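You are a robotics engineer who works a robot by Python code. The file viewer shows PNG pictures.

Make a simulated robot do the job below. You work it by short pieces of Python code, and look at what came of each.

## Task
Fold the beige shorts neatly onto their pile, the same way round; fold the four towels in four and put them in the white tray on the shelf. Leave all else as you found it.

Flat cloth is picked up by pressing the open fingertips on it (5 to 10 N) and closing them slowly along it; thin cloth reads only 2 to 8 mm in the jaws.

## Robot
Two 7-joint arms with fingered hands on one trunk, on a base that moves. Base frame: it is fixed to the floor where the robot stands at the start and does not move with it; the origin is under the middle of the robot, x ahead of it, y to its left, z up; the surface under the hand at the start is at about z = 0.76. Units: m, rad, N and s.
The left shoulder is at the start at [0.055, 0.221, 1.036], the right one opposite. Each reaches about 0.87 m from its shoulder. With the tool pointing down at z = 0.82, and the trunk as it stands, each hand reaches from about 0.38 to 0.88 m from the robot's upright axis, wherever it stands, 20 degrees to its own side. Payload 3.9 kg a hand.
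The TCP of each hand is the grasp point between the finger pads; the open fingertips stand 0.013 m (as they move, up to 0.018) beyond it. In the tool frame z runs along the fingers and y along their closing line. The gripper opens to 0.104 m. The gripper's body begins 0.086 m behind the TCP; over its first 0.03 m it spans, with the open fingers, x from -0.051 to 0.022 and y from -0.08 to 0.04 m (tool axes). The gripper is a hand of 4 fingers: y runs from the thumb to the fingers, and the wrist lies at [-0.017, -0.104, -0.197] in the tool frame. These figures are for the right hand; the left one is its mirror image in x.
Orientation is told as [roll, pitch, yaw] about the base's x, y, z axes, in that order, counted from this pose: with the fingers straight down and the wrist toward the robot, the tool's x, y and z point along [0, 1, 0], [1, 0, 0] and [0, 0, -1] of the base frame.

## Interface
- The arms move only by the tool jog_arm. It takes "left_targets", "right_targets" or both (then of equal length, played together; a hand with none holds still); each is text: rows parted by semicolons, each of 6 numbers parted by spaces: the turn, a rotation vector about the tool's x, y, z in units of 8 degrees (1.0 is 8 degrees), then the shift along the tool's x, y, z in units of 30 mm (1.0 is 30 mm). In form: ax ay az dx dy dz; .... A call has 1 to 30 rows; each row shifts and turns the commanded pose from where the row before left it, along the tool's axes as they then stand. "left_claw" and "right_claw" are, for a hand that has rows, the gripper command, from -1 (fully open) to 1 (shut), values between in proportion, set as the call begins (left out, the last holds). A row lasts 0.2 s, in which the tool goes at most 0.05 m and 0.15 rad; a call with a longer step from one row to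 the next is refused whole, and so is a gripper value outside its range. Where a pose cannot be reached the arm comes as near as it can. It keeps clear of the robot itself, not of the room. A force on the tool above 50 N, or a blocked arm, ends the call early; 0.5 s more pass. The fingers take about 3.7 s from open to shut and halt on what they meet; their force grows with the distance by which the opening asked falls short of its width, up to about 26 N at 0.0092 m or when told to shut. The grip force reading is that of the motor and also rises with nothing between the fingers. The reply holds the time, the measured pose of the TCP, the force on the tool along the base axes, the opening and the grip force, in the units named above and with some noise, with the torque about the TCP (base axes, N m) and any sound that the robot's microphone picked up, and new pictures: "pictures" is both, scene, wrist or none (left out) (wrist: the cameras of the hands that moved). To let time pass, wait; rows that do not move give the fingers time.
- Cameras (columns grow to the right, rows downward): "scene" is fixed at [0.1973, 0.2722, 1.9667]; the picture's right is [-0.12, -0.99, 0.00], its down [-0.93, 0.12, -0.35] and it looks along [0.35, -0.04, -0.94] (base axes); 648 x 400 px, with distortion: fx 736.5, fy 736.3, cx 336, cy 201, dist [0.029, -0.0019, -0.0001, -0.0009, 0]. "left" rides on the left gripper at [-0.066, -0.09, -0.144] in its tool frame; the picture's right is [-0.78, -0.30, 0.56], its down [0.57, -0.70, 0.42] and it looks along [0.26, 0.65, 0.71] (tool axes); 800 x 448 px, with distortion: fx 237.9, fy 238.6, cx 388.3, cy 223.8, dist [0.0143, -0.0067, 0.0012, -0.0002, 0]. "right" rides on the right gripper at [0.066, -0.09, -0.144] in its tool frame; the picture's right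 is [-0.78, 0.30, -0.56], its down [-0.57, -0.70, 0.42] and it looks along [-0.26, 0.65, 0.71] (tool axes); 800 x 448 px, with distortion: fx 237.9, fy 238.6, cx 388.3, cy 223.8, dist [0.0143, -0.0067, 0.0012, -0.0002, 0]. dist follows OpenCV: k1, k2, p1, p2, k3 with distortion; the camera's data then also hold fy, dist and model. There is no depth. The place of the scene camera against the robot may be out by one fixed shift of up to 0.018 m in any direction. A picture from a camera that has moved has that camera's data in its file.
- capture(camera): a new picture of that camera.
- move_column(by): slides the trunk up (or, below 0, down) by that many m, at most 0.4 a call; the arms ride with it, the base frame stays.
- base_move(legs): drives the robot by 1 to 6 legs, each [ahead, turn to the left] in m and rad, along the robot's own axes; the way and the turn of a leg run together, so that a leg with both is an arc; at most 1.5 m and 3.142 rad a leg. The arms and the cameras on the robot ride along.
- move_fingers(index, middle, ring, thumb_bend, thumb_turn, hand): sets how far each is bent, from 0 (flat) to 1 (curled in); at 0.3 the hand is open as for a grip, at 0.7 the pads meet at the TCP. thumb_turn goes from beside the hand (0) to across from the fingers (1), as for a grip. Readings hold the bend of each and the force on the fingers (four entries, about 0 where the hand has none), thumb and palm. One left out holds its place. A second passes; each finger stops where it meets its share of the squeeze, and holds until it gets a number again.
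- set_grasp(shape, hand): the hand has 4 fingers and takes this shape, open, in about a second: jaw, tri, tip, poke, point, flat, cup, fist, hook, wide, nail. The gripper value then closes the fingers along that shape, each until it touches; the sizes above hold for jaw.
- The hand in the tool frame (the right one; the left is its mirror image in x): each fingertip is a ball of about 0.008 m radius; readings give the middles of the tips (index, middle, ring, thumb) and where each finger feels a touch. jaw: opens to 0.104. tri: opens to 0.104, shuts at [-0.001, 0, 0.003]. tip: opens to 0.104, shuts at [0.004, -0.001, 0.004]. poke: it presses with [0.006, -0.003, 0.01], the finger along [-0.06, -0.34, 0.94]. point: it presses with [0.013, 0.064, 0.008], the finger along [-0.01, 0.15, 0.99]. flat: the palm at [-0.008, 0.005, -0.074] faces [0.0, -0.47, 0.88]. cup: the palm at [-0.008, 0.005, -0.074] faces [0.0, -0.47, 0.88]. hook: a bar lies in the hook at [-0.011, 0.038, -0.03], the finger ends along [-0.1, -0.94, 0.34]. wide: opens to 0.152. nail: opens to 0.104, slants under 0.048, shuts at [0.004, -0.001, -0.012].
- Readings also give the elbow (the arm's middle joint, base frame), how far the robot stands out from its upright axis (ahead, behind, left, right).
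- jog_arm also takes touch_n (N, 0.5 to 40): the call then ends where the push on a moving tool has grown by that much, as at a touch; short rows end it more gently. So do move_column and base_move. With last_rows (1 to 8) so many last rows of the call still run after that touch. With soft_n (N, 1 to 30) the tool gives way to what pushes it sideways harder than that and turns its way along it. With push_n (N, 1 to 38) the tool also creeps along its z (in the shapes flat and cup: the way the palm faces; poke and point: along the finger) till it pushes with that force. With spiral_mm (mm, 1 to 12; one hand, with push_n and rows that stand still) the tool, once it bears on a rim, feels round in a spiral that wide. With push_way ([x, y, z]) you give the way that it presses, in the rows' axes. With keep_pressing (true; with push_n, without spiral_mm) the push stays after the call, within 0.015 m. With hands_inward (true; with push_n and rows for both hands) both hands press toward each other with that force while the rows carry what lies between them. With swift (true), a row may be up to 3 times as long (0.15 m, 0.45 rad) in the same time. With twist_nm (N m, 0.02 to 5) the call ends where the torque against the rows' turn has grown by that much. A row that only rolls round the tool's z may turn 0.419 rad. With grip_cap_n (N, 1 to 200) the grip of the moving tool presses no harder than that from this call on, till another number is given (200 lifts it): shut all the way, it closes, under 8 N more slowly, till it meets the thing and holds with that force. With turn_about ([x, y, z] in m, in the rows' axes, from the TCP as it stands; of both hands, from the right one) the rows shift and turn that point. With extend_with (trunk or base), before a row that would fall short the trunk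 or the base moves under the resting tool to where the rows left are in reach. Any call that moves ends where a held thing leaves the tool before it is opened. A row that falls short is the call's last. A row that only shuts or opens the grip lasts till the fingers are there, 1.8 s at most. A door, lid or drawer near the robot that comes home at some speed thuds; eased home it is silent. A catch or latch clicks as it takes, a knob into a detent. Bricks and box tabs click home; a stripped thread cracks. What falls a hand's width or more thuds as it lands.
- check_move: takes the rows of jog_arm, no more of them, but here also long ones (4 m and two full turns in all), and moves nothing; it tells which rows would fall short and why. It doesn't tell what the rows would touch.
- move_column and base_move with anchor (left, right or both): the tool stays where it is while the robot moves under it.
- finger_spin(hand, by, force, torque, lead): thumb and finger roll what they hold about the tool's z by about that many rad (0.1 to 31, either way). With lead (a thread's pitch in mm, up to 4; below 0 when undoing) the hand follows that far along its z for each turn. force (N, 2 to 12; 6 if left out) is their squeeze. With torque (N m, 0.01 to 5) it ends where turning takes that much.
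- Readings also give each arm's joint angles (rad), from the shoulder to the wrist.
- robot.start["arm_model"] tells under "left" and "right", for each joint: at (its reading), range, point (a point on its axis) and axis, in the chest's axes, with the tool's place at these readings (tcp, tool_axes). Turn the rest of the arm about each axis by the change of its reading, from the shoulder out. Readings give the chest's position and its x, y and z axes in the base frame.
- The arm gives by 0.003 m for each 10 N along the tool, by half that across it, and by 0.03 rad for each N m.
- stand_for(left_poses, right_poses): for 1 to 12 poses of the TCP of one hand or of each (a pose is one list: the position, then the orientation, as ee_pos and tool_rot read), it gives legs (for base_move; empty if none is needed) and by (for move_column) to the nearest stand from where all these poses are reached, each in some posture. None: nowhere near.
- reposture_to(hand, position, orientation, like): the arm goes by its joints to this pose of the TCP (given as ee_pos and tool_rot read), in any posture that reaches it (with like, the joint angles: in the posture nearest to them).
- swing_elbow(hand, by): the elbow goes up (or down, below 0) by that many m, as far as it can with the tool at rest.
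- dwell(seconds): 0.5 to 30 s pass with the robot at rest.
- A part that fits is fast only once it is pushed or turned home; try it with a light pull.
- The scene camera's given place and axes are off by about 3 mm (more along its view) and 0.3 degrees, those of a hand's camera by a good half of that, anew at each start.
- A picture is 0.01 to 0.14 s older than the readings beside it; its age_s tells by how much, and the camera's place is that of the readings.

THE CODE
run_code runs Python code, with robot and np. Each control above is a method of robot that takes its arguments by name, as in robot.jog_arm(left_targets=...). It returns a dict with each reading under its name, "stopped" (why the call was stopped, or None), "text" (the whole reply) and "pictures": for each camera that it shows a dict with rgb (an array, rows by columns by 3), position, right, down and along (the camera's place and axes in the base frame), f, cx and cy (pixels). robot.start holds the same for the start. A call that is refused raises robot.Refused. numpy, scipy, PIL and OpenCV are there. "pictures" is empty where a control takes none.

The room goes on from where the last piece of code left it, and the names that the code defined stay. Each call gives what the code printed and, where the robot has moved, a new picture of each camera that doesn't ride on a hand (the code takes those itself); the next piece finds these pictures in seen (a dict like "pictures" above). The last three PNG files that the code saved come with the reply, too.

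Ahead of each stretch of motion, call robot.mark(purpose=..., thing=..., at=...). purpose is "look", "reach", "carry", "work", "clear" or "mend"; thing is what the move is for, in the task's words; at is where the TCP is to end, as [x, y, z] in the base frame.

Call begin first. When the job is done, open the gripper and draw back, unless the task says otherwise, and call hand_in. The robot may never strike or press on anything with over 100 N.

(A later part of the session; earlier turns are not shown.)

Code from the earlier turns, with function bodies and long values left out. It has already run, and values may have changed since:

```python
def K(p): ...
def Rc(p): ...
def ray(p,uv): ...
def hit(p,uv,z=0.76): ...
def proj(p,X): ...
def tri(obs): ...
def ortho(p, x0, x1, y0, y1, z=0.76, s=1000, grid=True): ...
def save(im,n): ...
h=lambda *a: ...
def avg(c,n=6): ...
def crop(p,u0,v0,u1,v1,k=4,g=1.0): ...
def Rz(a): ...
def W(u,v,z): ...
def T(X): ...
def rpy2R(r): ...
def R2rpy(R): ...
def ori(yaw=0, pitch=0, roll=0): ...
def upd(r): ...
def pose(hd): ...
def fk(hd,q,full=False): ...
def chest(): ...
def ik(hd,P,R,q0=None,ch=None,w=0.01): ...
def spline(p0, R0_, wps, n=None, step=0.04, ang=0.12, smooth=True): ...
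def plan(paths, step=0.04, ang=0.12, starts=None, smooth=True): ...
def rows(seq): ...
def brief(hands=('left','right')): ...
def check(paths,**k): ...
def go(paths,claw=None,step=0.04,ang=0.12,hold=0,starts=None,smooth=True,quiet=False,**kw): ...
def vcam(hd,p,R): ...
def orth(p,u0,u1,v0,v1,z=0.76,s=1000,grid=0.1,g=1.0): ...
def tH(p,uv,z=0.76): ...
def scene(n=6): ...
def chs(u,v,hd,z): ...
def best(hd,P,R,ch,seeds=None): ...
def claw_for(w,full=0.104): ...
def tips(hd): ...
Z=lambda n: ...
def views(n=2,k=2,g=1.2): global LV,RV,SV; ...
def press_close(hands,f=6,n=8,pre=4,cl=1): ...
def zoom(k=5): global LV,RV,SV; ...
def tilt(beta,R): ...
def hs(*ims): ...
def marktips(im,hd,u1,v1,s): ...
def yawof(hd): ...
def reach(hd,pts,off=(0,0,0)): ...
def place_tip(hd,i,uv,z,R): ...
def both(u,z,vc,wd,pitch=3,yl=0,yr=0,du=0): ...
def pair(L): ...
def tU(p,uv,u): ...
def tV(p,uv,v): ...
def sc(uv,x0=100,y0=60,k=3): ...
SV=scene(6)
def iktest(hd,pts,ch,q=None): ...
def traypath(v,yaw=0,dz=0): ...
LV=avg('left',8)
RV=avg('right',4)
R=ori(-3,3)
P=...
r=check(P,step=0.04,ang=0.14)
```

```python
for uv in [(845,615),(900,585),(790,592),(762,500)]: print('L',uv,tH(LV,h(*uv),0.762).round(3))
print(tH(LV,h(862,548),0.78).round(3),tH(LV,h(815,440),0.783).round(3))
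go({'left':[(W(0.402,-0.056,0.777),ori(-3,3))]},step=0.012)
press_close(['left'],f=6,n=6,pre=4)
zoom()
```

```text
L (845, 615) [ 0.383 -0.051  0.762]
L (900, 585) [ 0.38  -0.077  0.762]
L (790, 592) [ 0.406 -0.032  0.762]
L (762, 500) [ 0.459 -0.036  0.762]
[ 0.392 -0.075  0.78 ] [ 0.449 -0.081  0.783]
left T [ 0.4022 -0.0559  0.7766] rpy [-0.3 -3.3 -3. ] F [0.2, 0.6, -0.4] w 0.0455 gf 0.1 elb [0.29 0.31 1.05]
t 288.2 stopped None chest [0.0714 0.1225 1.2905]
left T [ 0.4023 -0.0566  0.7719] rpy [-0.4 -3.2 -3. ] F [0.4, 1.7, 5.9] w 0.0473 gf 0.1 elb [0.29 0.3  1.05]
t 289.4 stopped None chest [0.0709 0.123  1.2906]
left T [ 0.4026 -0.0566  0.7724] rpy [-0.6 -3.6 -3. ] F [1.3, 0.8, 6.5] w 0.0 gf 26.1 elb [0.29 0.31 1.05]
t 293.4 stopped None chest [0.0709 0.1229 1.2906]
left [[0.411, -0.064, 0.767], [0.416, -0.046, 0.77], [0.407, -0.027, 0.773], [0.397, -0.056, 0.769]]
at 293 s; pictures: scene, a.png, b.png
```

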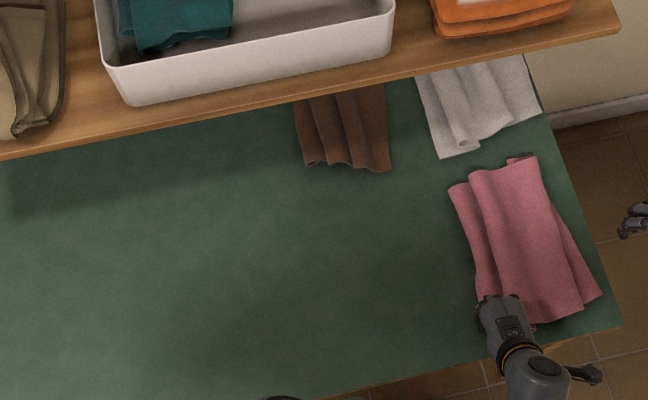

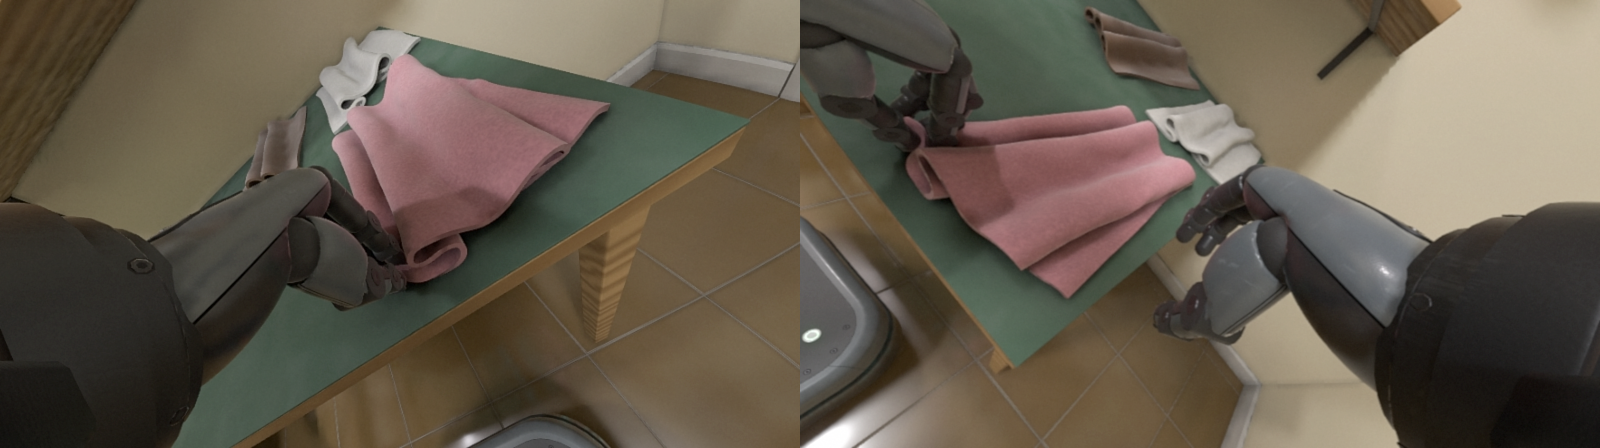

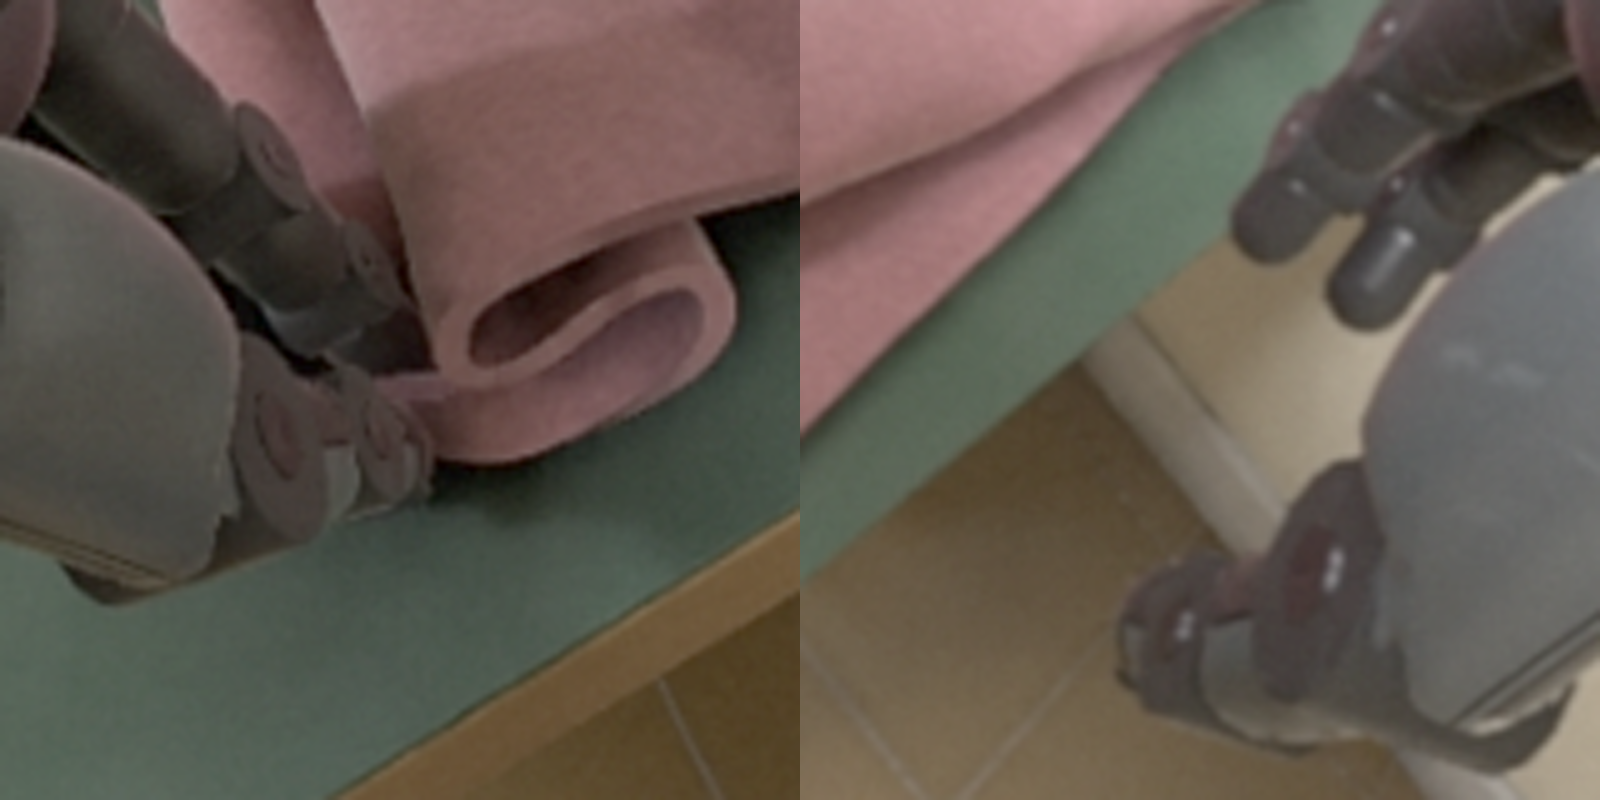

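```python
R=ori(-3,3)
P={'left':[(W(0.41,-0.03,0.80),R),(W(0.43,0.06,0.825),R),(W(0.445,0.15,0.825),R)],
   'right':[(W(0.45,-0.283,0.868),ori(20,3)),(W(0.447,-0.25,0.855),ori(16,3)),(W(0.44,-0.215,0.84),ori(10,3))]}
r=check(P,step=0.025)
robot.mark(purpose='work',thing='pink towel',at=W(0.445,0.15,0.825).tolist())
go(P,step=0.025)
views(3)
save(orth(SV,0.33,0.95,-0.32,0.55,0.762,1100,0.05,1.2),'c.png')
```

```text
10 rows: every row is in reach
left fingertips at the last pose, as now bent (base frame): [[0.436, 0.191, 0.817], [0.438, 0.209, 0.821], [0.427, 0.228, 0.823], [0.42, 0.197, 0.82]]
right fingertips at the last pose, as now bent (base frame): [[0.49, -0.147, 0.837], [0.496, -0.168, 0.837], [0.501, -0.188, 0.841], [0.428, -0.176, 0.835]]
left T [0.4452 0.151  0.8233] rpy [ 0.5 -2.4 -3.2] F [0.4, -0.1, -0.9] w 0.0 gf 25.5 elb [0.3  0.51 1.1 ]
right T [ 0.4401 -0.2146  0.8396] rpy [-0.  -2.4  9.9] F [0.5, 0.1, -0.1] w 0.0481 gf 0.2 elb [ 0.06 -0.37  1.22]
t 295.9 stopped None chest [0.0712 0.1233 1.2906]
at 297 s; pictures: scene, a.png, b.png, c.png
```

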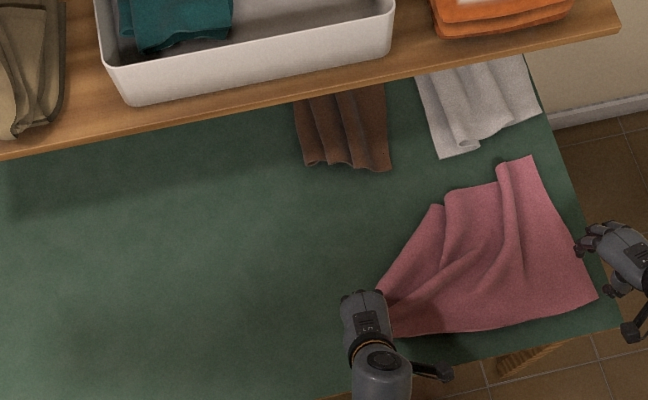

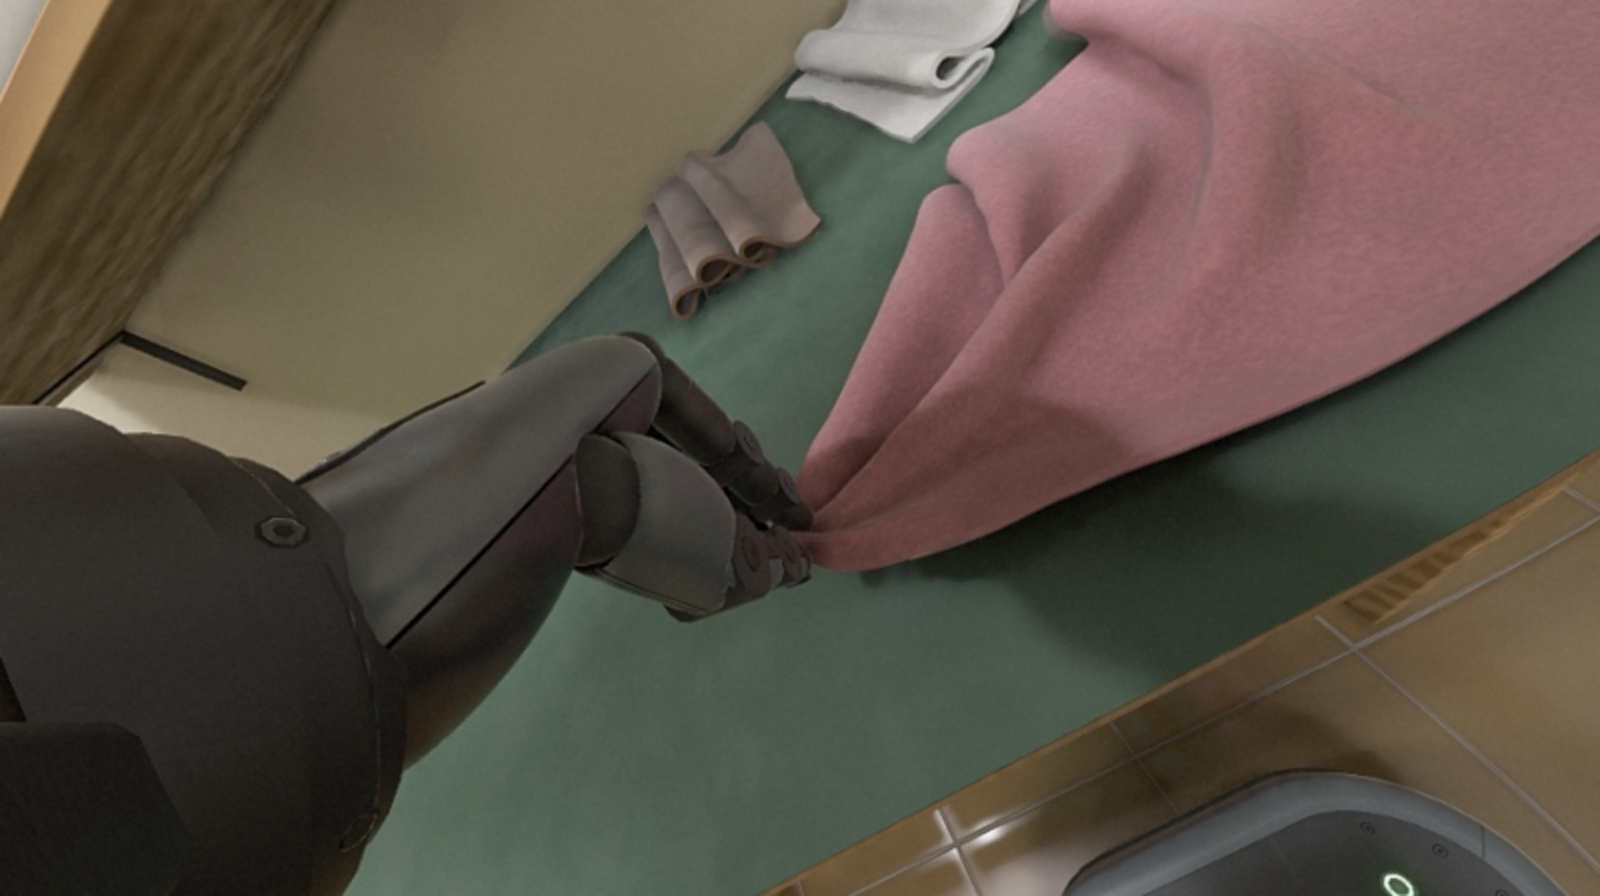

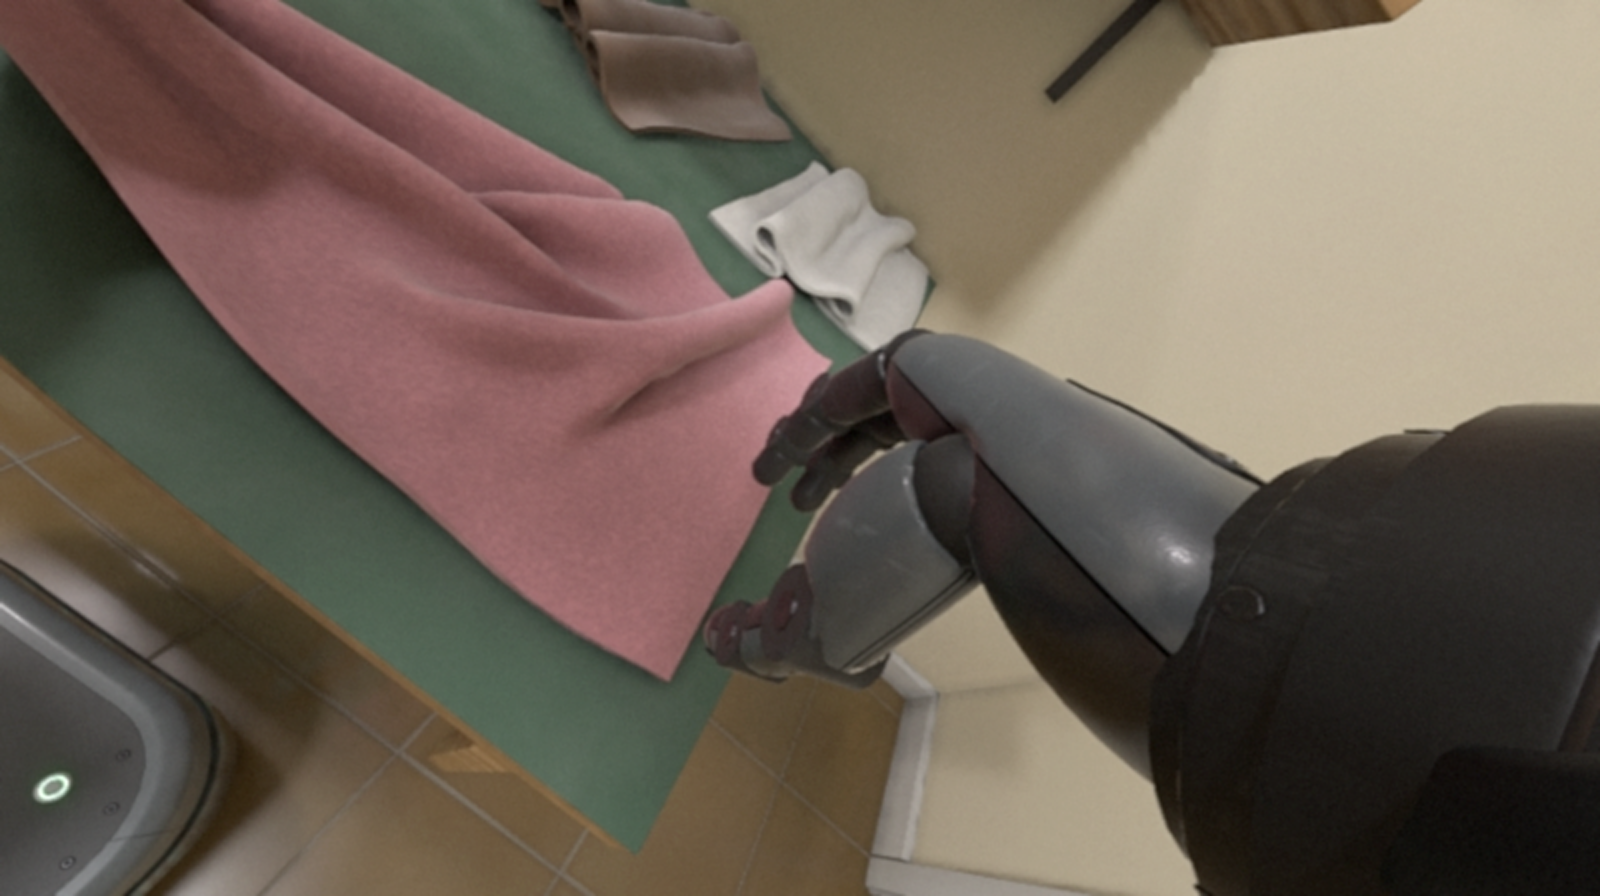

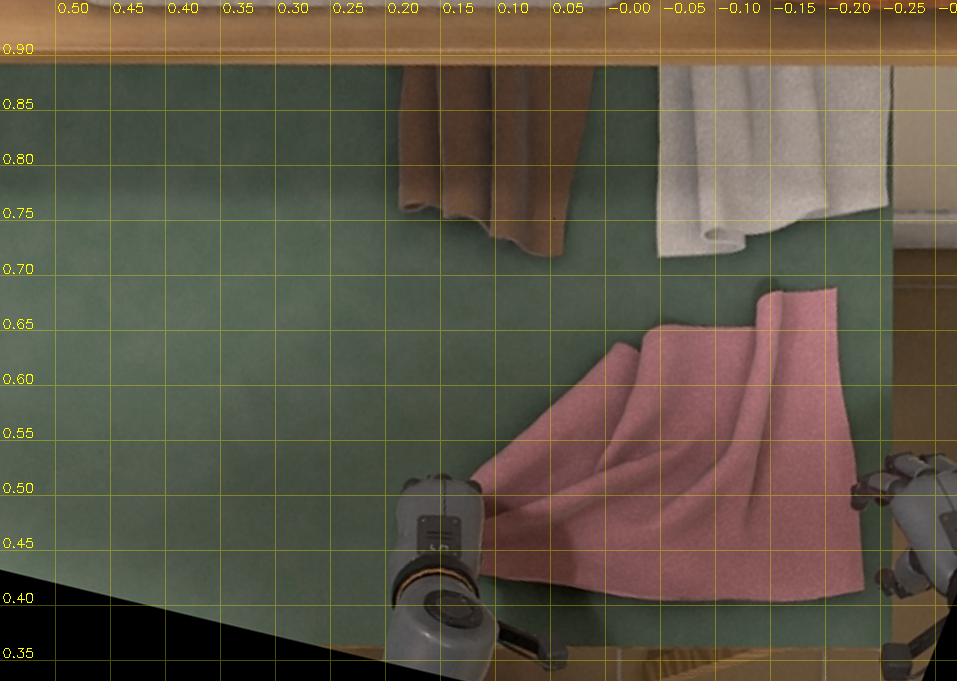

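```python
C=tH(RV,h(668,681),0.761);E=tH(RV,h(590,640),0.761);print(C.round(3),E.round(3),tH(RV,h(730,570),0.761).round(3))
def corner_pinch(hd,C,E,yaw,w=0.048,bite=0.025):
    d=(E-C)[:2];d/=np.linalg.norm(d);n=np.array([np.cos(np.radians(yaw)),np.sin(np.radians(yaw))])
    th=C[:2]+d*bite-n*0.008
    return th+n*(w/2+0.0085)
p=corner_pinch('right',C,E,8);print(p)
R=ori(8,3)
robot.mark(purpose='reach',thing='pink towel',at=W(*p,0.772).tolist())
go({'right':[(W(*p,0.80),R),(W(*p,0.777),R)]},step=0.018)
print(tips('right').round(3))
press_close(['right'],f=6,n=6,pre=4)
zoom()
```

```text
[ 0.407 -0.232  0.761] [ 0.4   -0.194  0.761] [ 0.469 -0.23   0.761]
[ 0.4267 -0.2043]
right T [ 0.4271 -0.2046  0.777 ] rpy [ 0.2 -3.3  8.2] F [0.5, 0.2, 0.3] w 0.0481 gf 0.2 elb [ 0.04 -0.34  1.16]
t 297.8 stopped None chest [0.0716 0.1226 1.2906]
[[ 0.459 -0.19   0.776]
 [ 0.461 -0.21   0.774]
 [ 0.464 -0.231  0.779]
 [ 0.395 -0.209  0.772]]
right T [ 0.4278 -0.204   0.7726] rpy [ 0.2 -3.3  8.2] F [-0.6, -0.9, 5.8] w 0.0487 gf 0.0 elb [ 0.04 -0.33  1.15]
t 298.7 stopped None chest [0.0705 0.1232 1.2908]
right T [ 0.4309 -0.2031  0.7729] rpy [ 0.2 -3.9  8.3] F [3.4, 0.7, 5.5] w 0.0 gf 25.7 elb [ 0.04 -0.33  1.15]
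t 302.3 stopped None chest [0.0712 0.1232 1.2907]
right [[0.435, -0.195, 0.768], [0.44, -0.213, 0.768], [0.436, -0.231, 0.772], [0.42, -0.204, 0.77]]
at 302 s; pictures: scene, a.png, b.png
```

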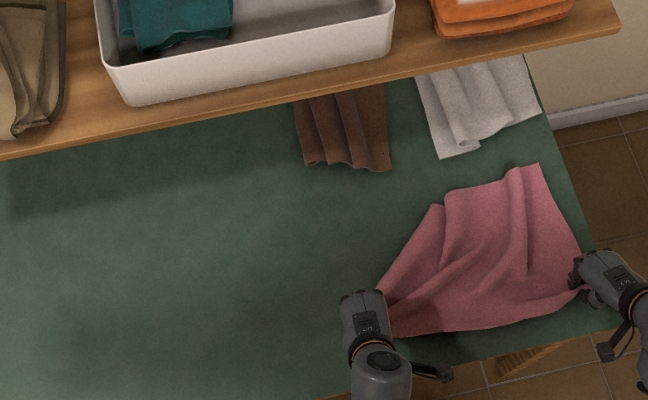

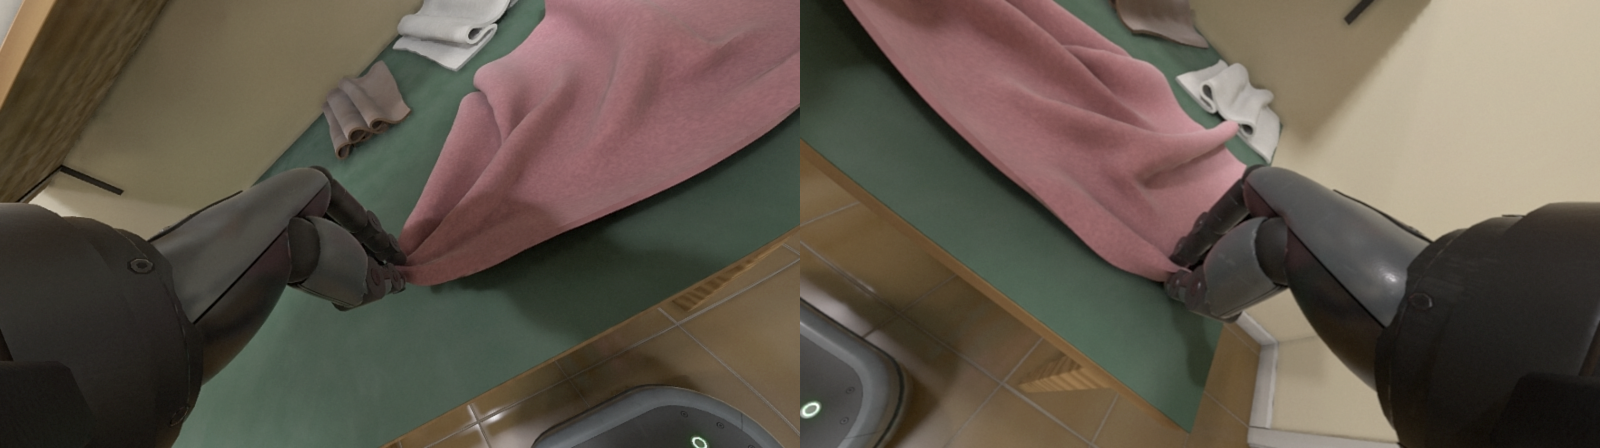

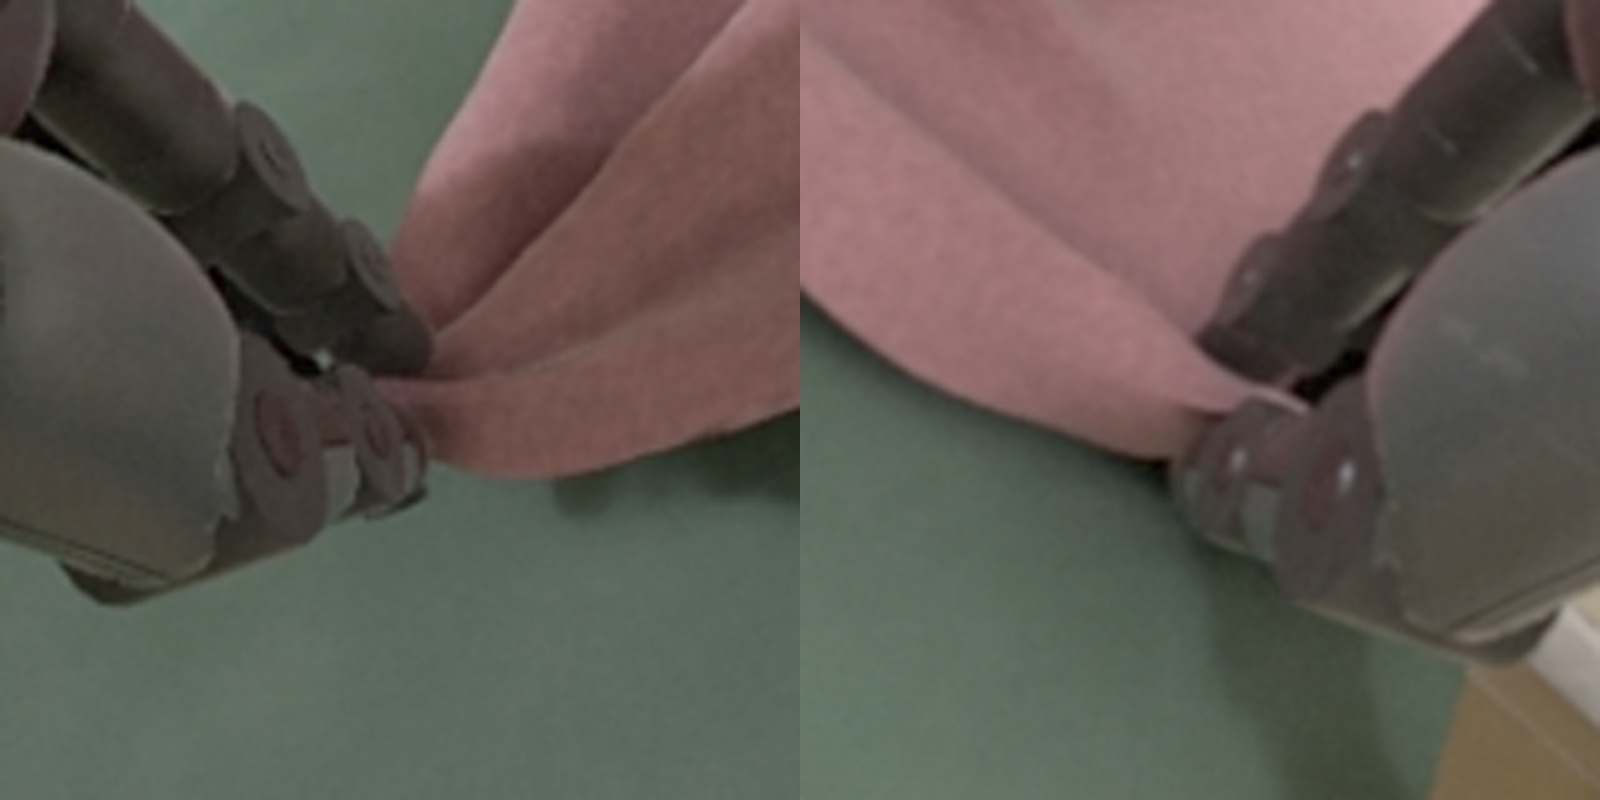

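```python
WD=0.36
L=[((W(0.455,0.18,0.85),ori(-3,3)),(W(0.445,-0.178,0.835),ori(8,3))),both(0.49,0.945,0.10,WD,3,-5,6),both(0.50,1.03,0.205,WD,3,-5,4)]
r=check(pair(L),step=0.03)
if 'every row' in r['text']:
    robot.mark(purpose='work',thing='pink towel',at=L[-1][0][0].tolist())
    go(pair(L),step=0.03)
    import time;time.sleep(1.5)
    views(1)
    save(crop(SV,100,120,560,400,3,1.3),'c.png')
```

```text
12 rows: every row is in reach
left fingertips at the last pose, as now bent (base frame): [[0.464, 0.43, 1.024], [0.466, 0.448, 1.027], [0.456, 0.467, 1.029], [0.448, 0.437, 1.026]]
right fingertips at the last pose, as now bent (base frame): [[0.499, 0.086, 1.019], [0.504, 0.069, 1.019], [0.501, 0.05, 1.024], [0.484, 0.078, 1.021]]
left T [0.5    0.3847 1.0297] rpy [-0.2 -3.1 -4.8] F [0.1, 0.1, -0.7] w 0.0 gf 26.0 elb [0.12 0.38 1.  ]
right T [0.5002 0.0244 1.0233] rpy [-0.2 -2.4  3.7] F [0.7, -0.5, -0.7] w 0.0 gf 26.1 elb [ 0.22 -0.26  1.06]
t 306.6 stopped None chest [0.0712 0.1226 1.2904]
!! right short by 0.0067
at 309 s; pictures: scene, a.png, b.png, c.png
```

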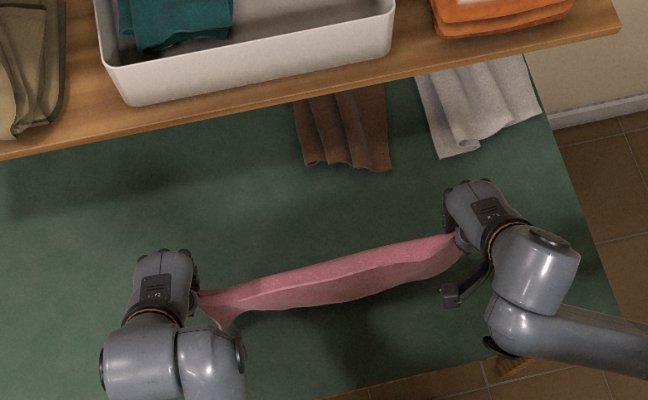

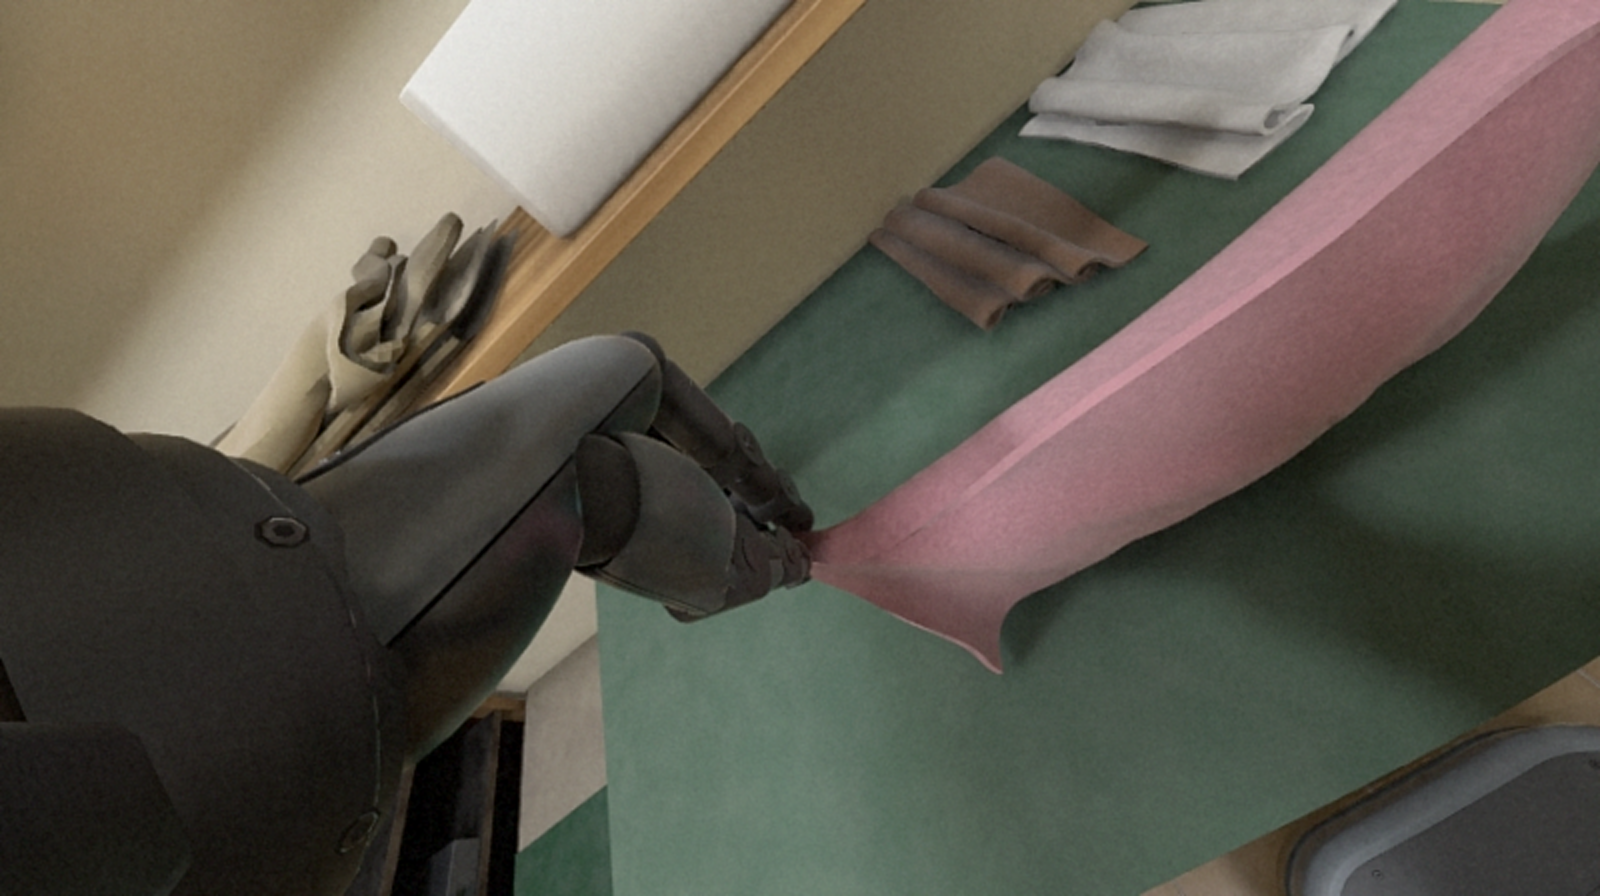

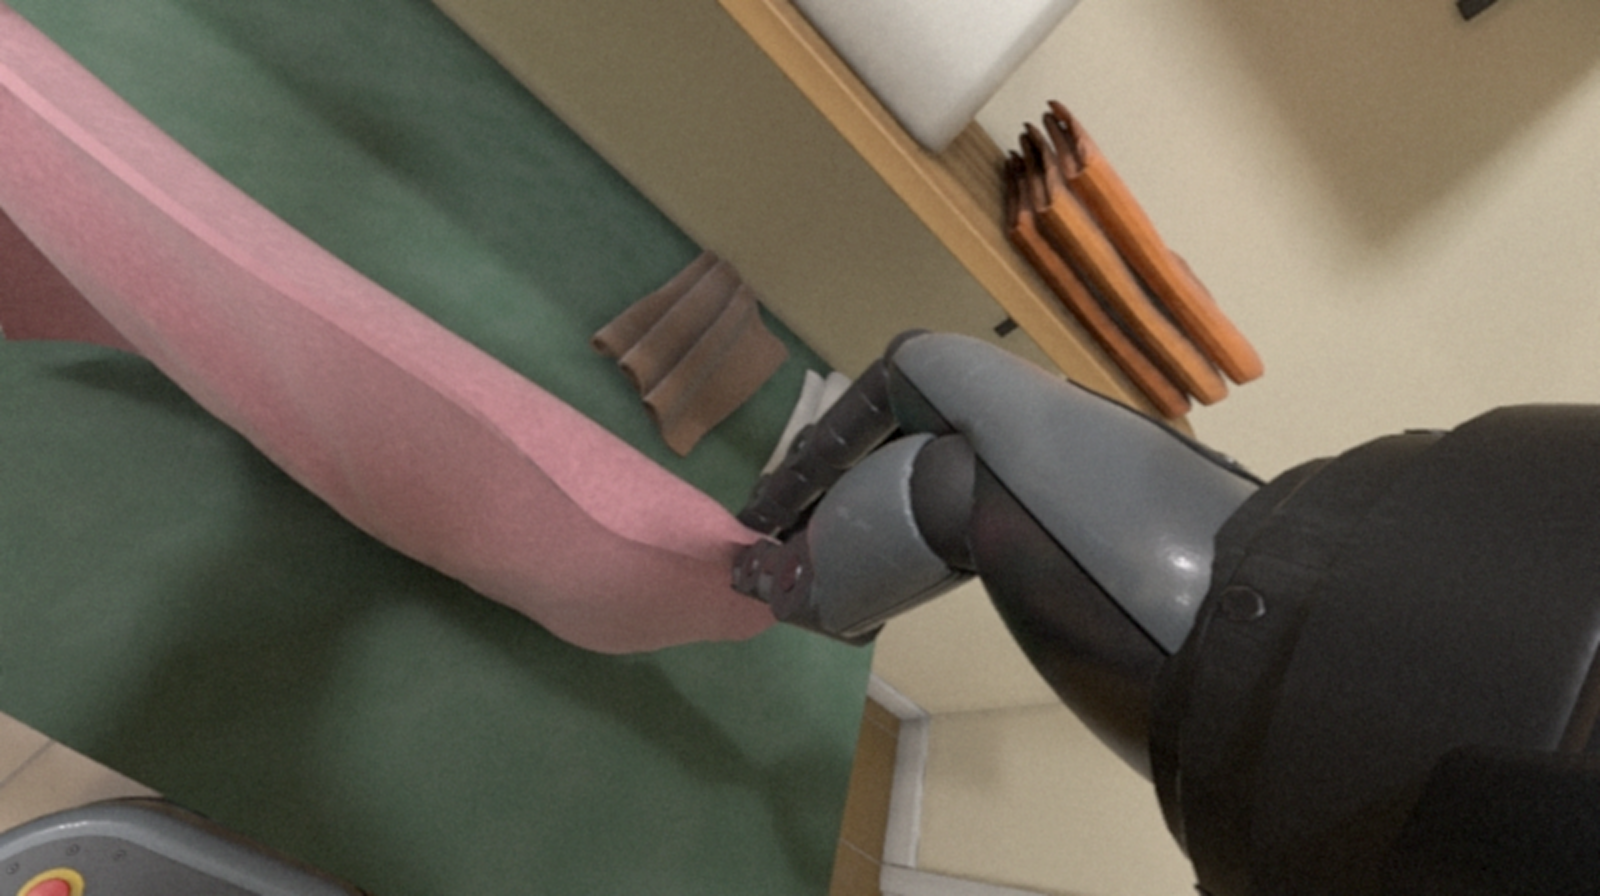

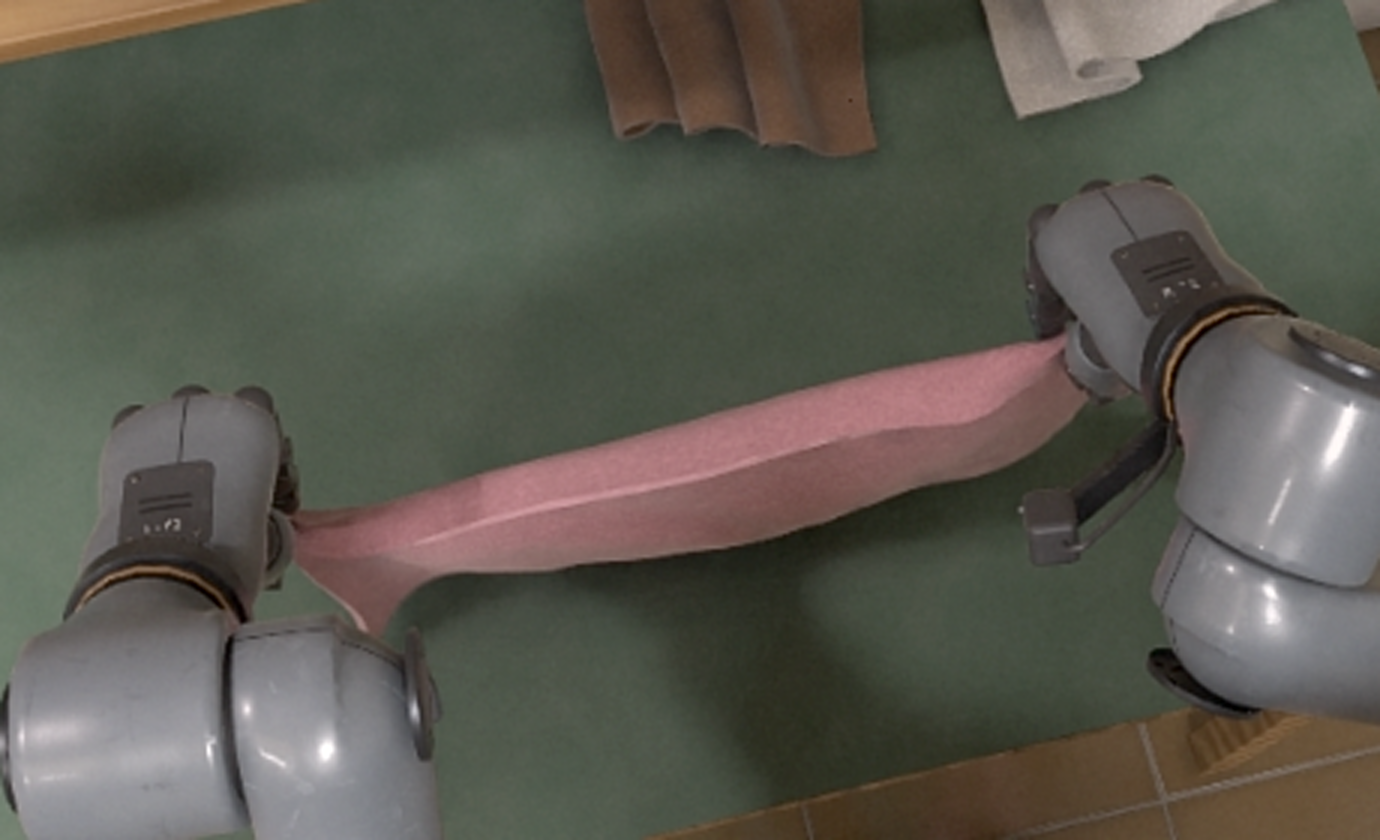

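```python
print(T(tri([(LV,h(1000,672)),(RV,h(3,338))])[0]).round(3))
for z in (0.77,0.785,0.80): print(z,tH(LV,h(1290,460),z).round(3),tH(SV,sc((720,548),100,120),z).round(3),tH(RV,h(350,520),z).round(3))
WD=0.366
L=[both(u,z,0.205,WD,3,-4,4) for u,z in [(0.51,1.013),(0.533,0.997),(0.572,0.983),(0.62,0.953),(0.66,0.908),(0.672,0.88)]]
r=check(pair(L),step=0.025)
robot.mark(purpose='work',thing='pink towel',at=L[-1][0][0].tolist())
go(pair(L),step=0.025)
views(2)
save(crop(SV,100,60,560,400,3,1.3),'c.png')
```

```text
[0.482 0.376 0.782]
0.77 [0.5   0.148 0.77 ] [0.504 0.186 0.77 ] [0.498 0.196 0.77 ]
0.785 [0.496 0.155 0.785] [0.5   0.187 0.785] [0.494 0.191 0.785]
0.8 [0.492 0.162 0.8  ] [0.497 0.187 0.8  ] [0.49  0.187 0.8  ]
10 rows: every row is in reach
left fingertips at the last pose, as now bent (base frame): [[0.635, 0.452, 0.874], [0.636, 0.47, 0.877], [0.626, 0.488, 0.879], [0.619, 0.458, 0.876]]
right fingertips at the last pose, as now bent (base frame): [[0.67, 0.103, 0.876], [0.675, 0.085, 0.876], [0.671, 0.066, 0.88], [0.655, 0.094, 0.878]]
left T [0.6719 0.3882 0.8793] rpy [-0.2 -3.1 -4.3] F [0.2, -0.3, -0.5] w 0.0 gf 25.6 elb [0.21 0.41 1.02]
right T [0.6721 0.0217 0.8802] rpy [ 0.1 -2.8  4.1] F [0.0, 0.8, -0.3] w 0.0 gf 25.5 elb [ 0.28 -0.21  1.06]
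t 311.7 stopped None chest [0.0712 0.1228 1.2901]
at 312 s; pictures: scene, a.png, b.png, c.png
```

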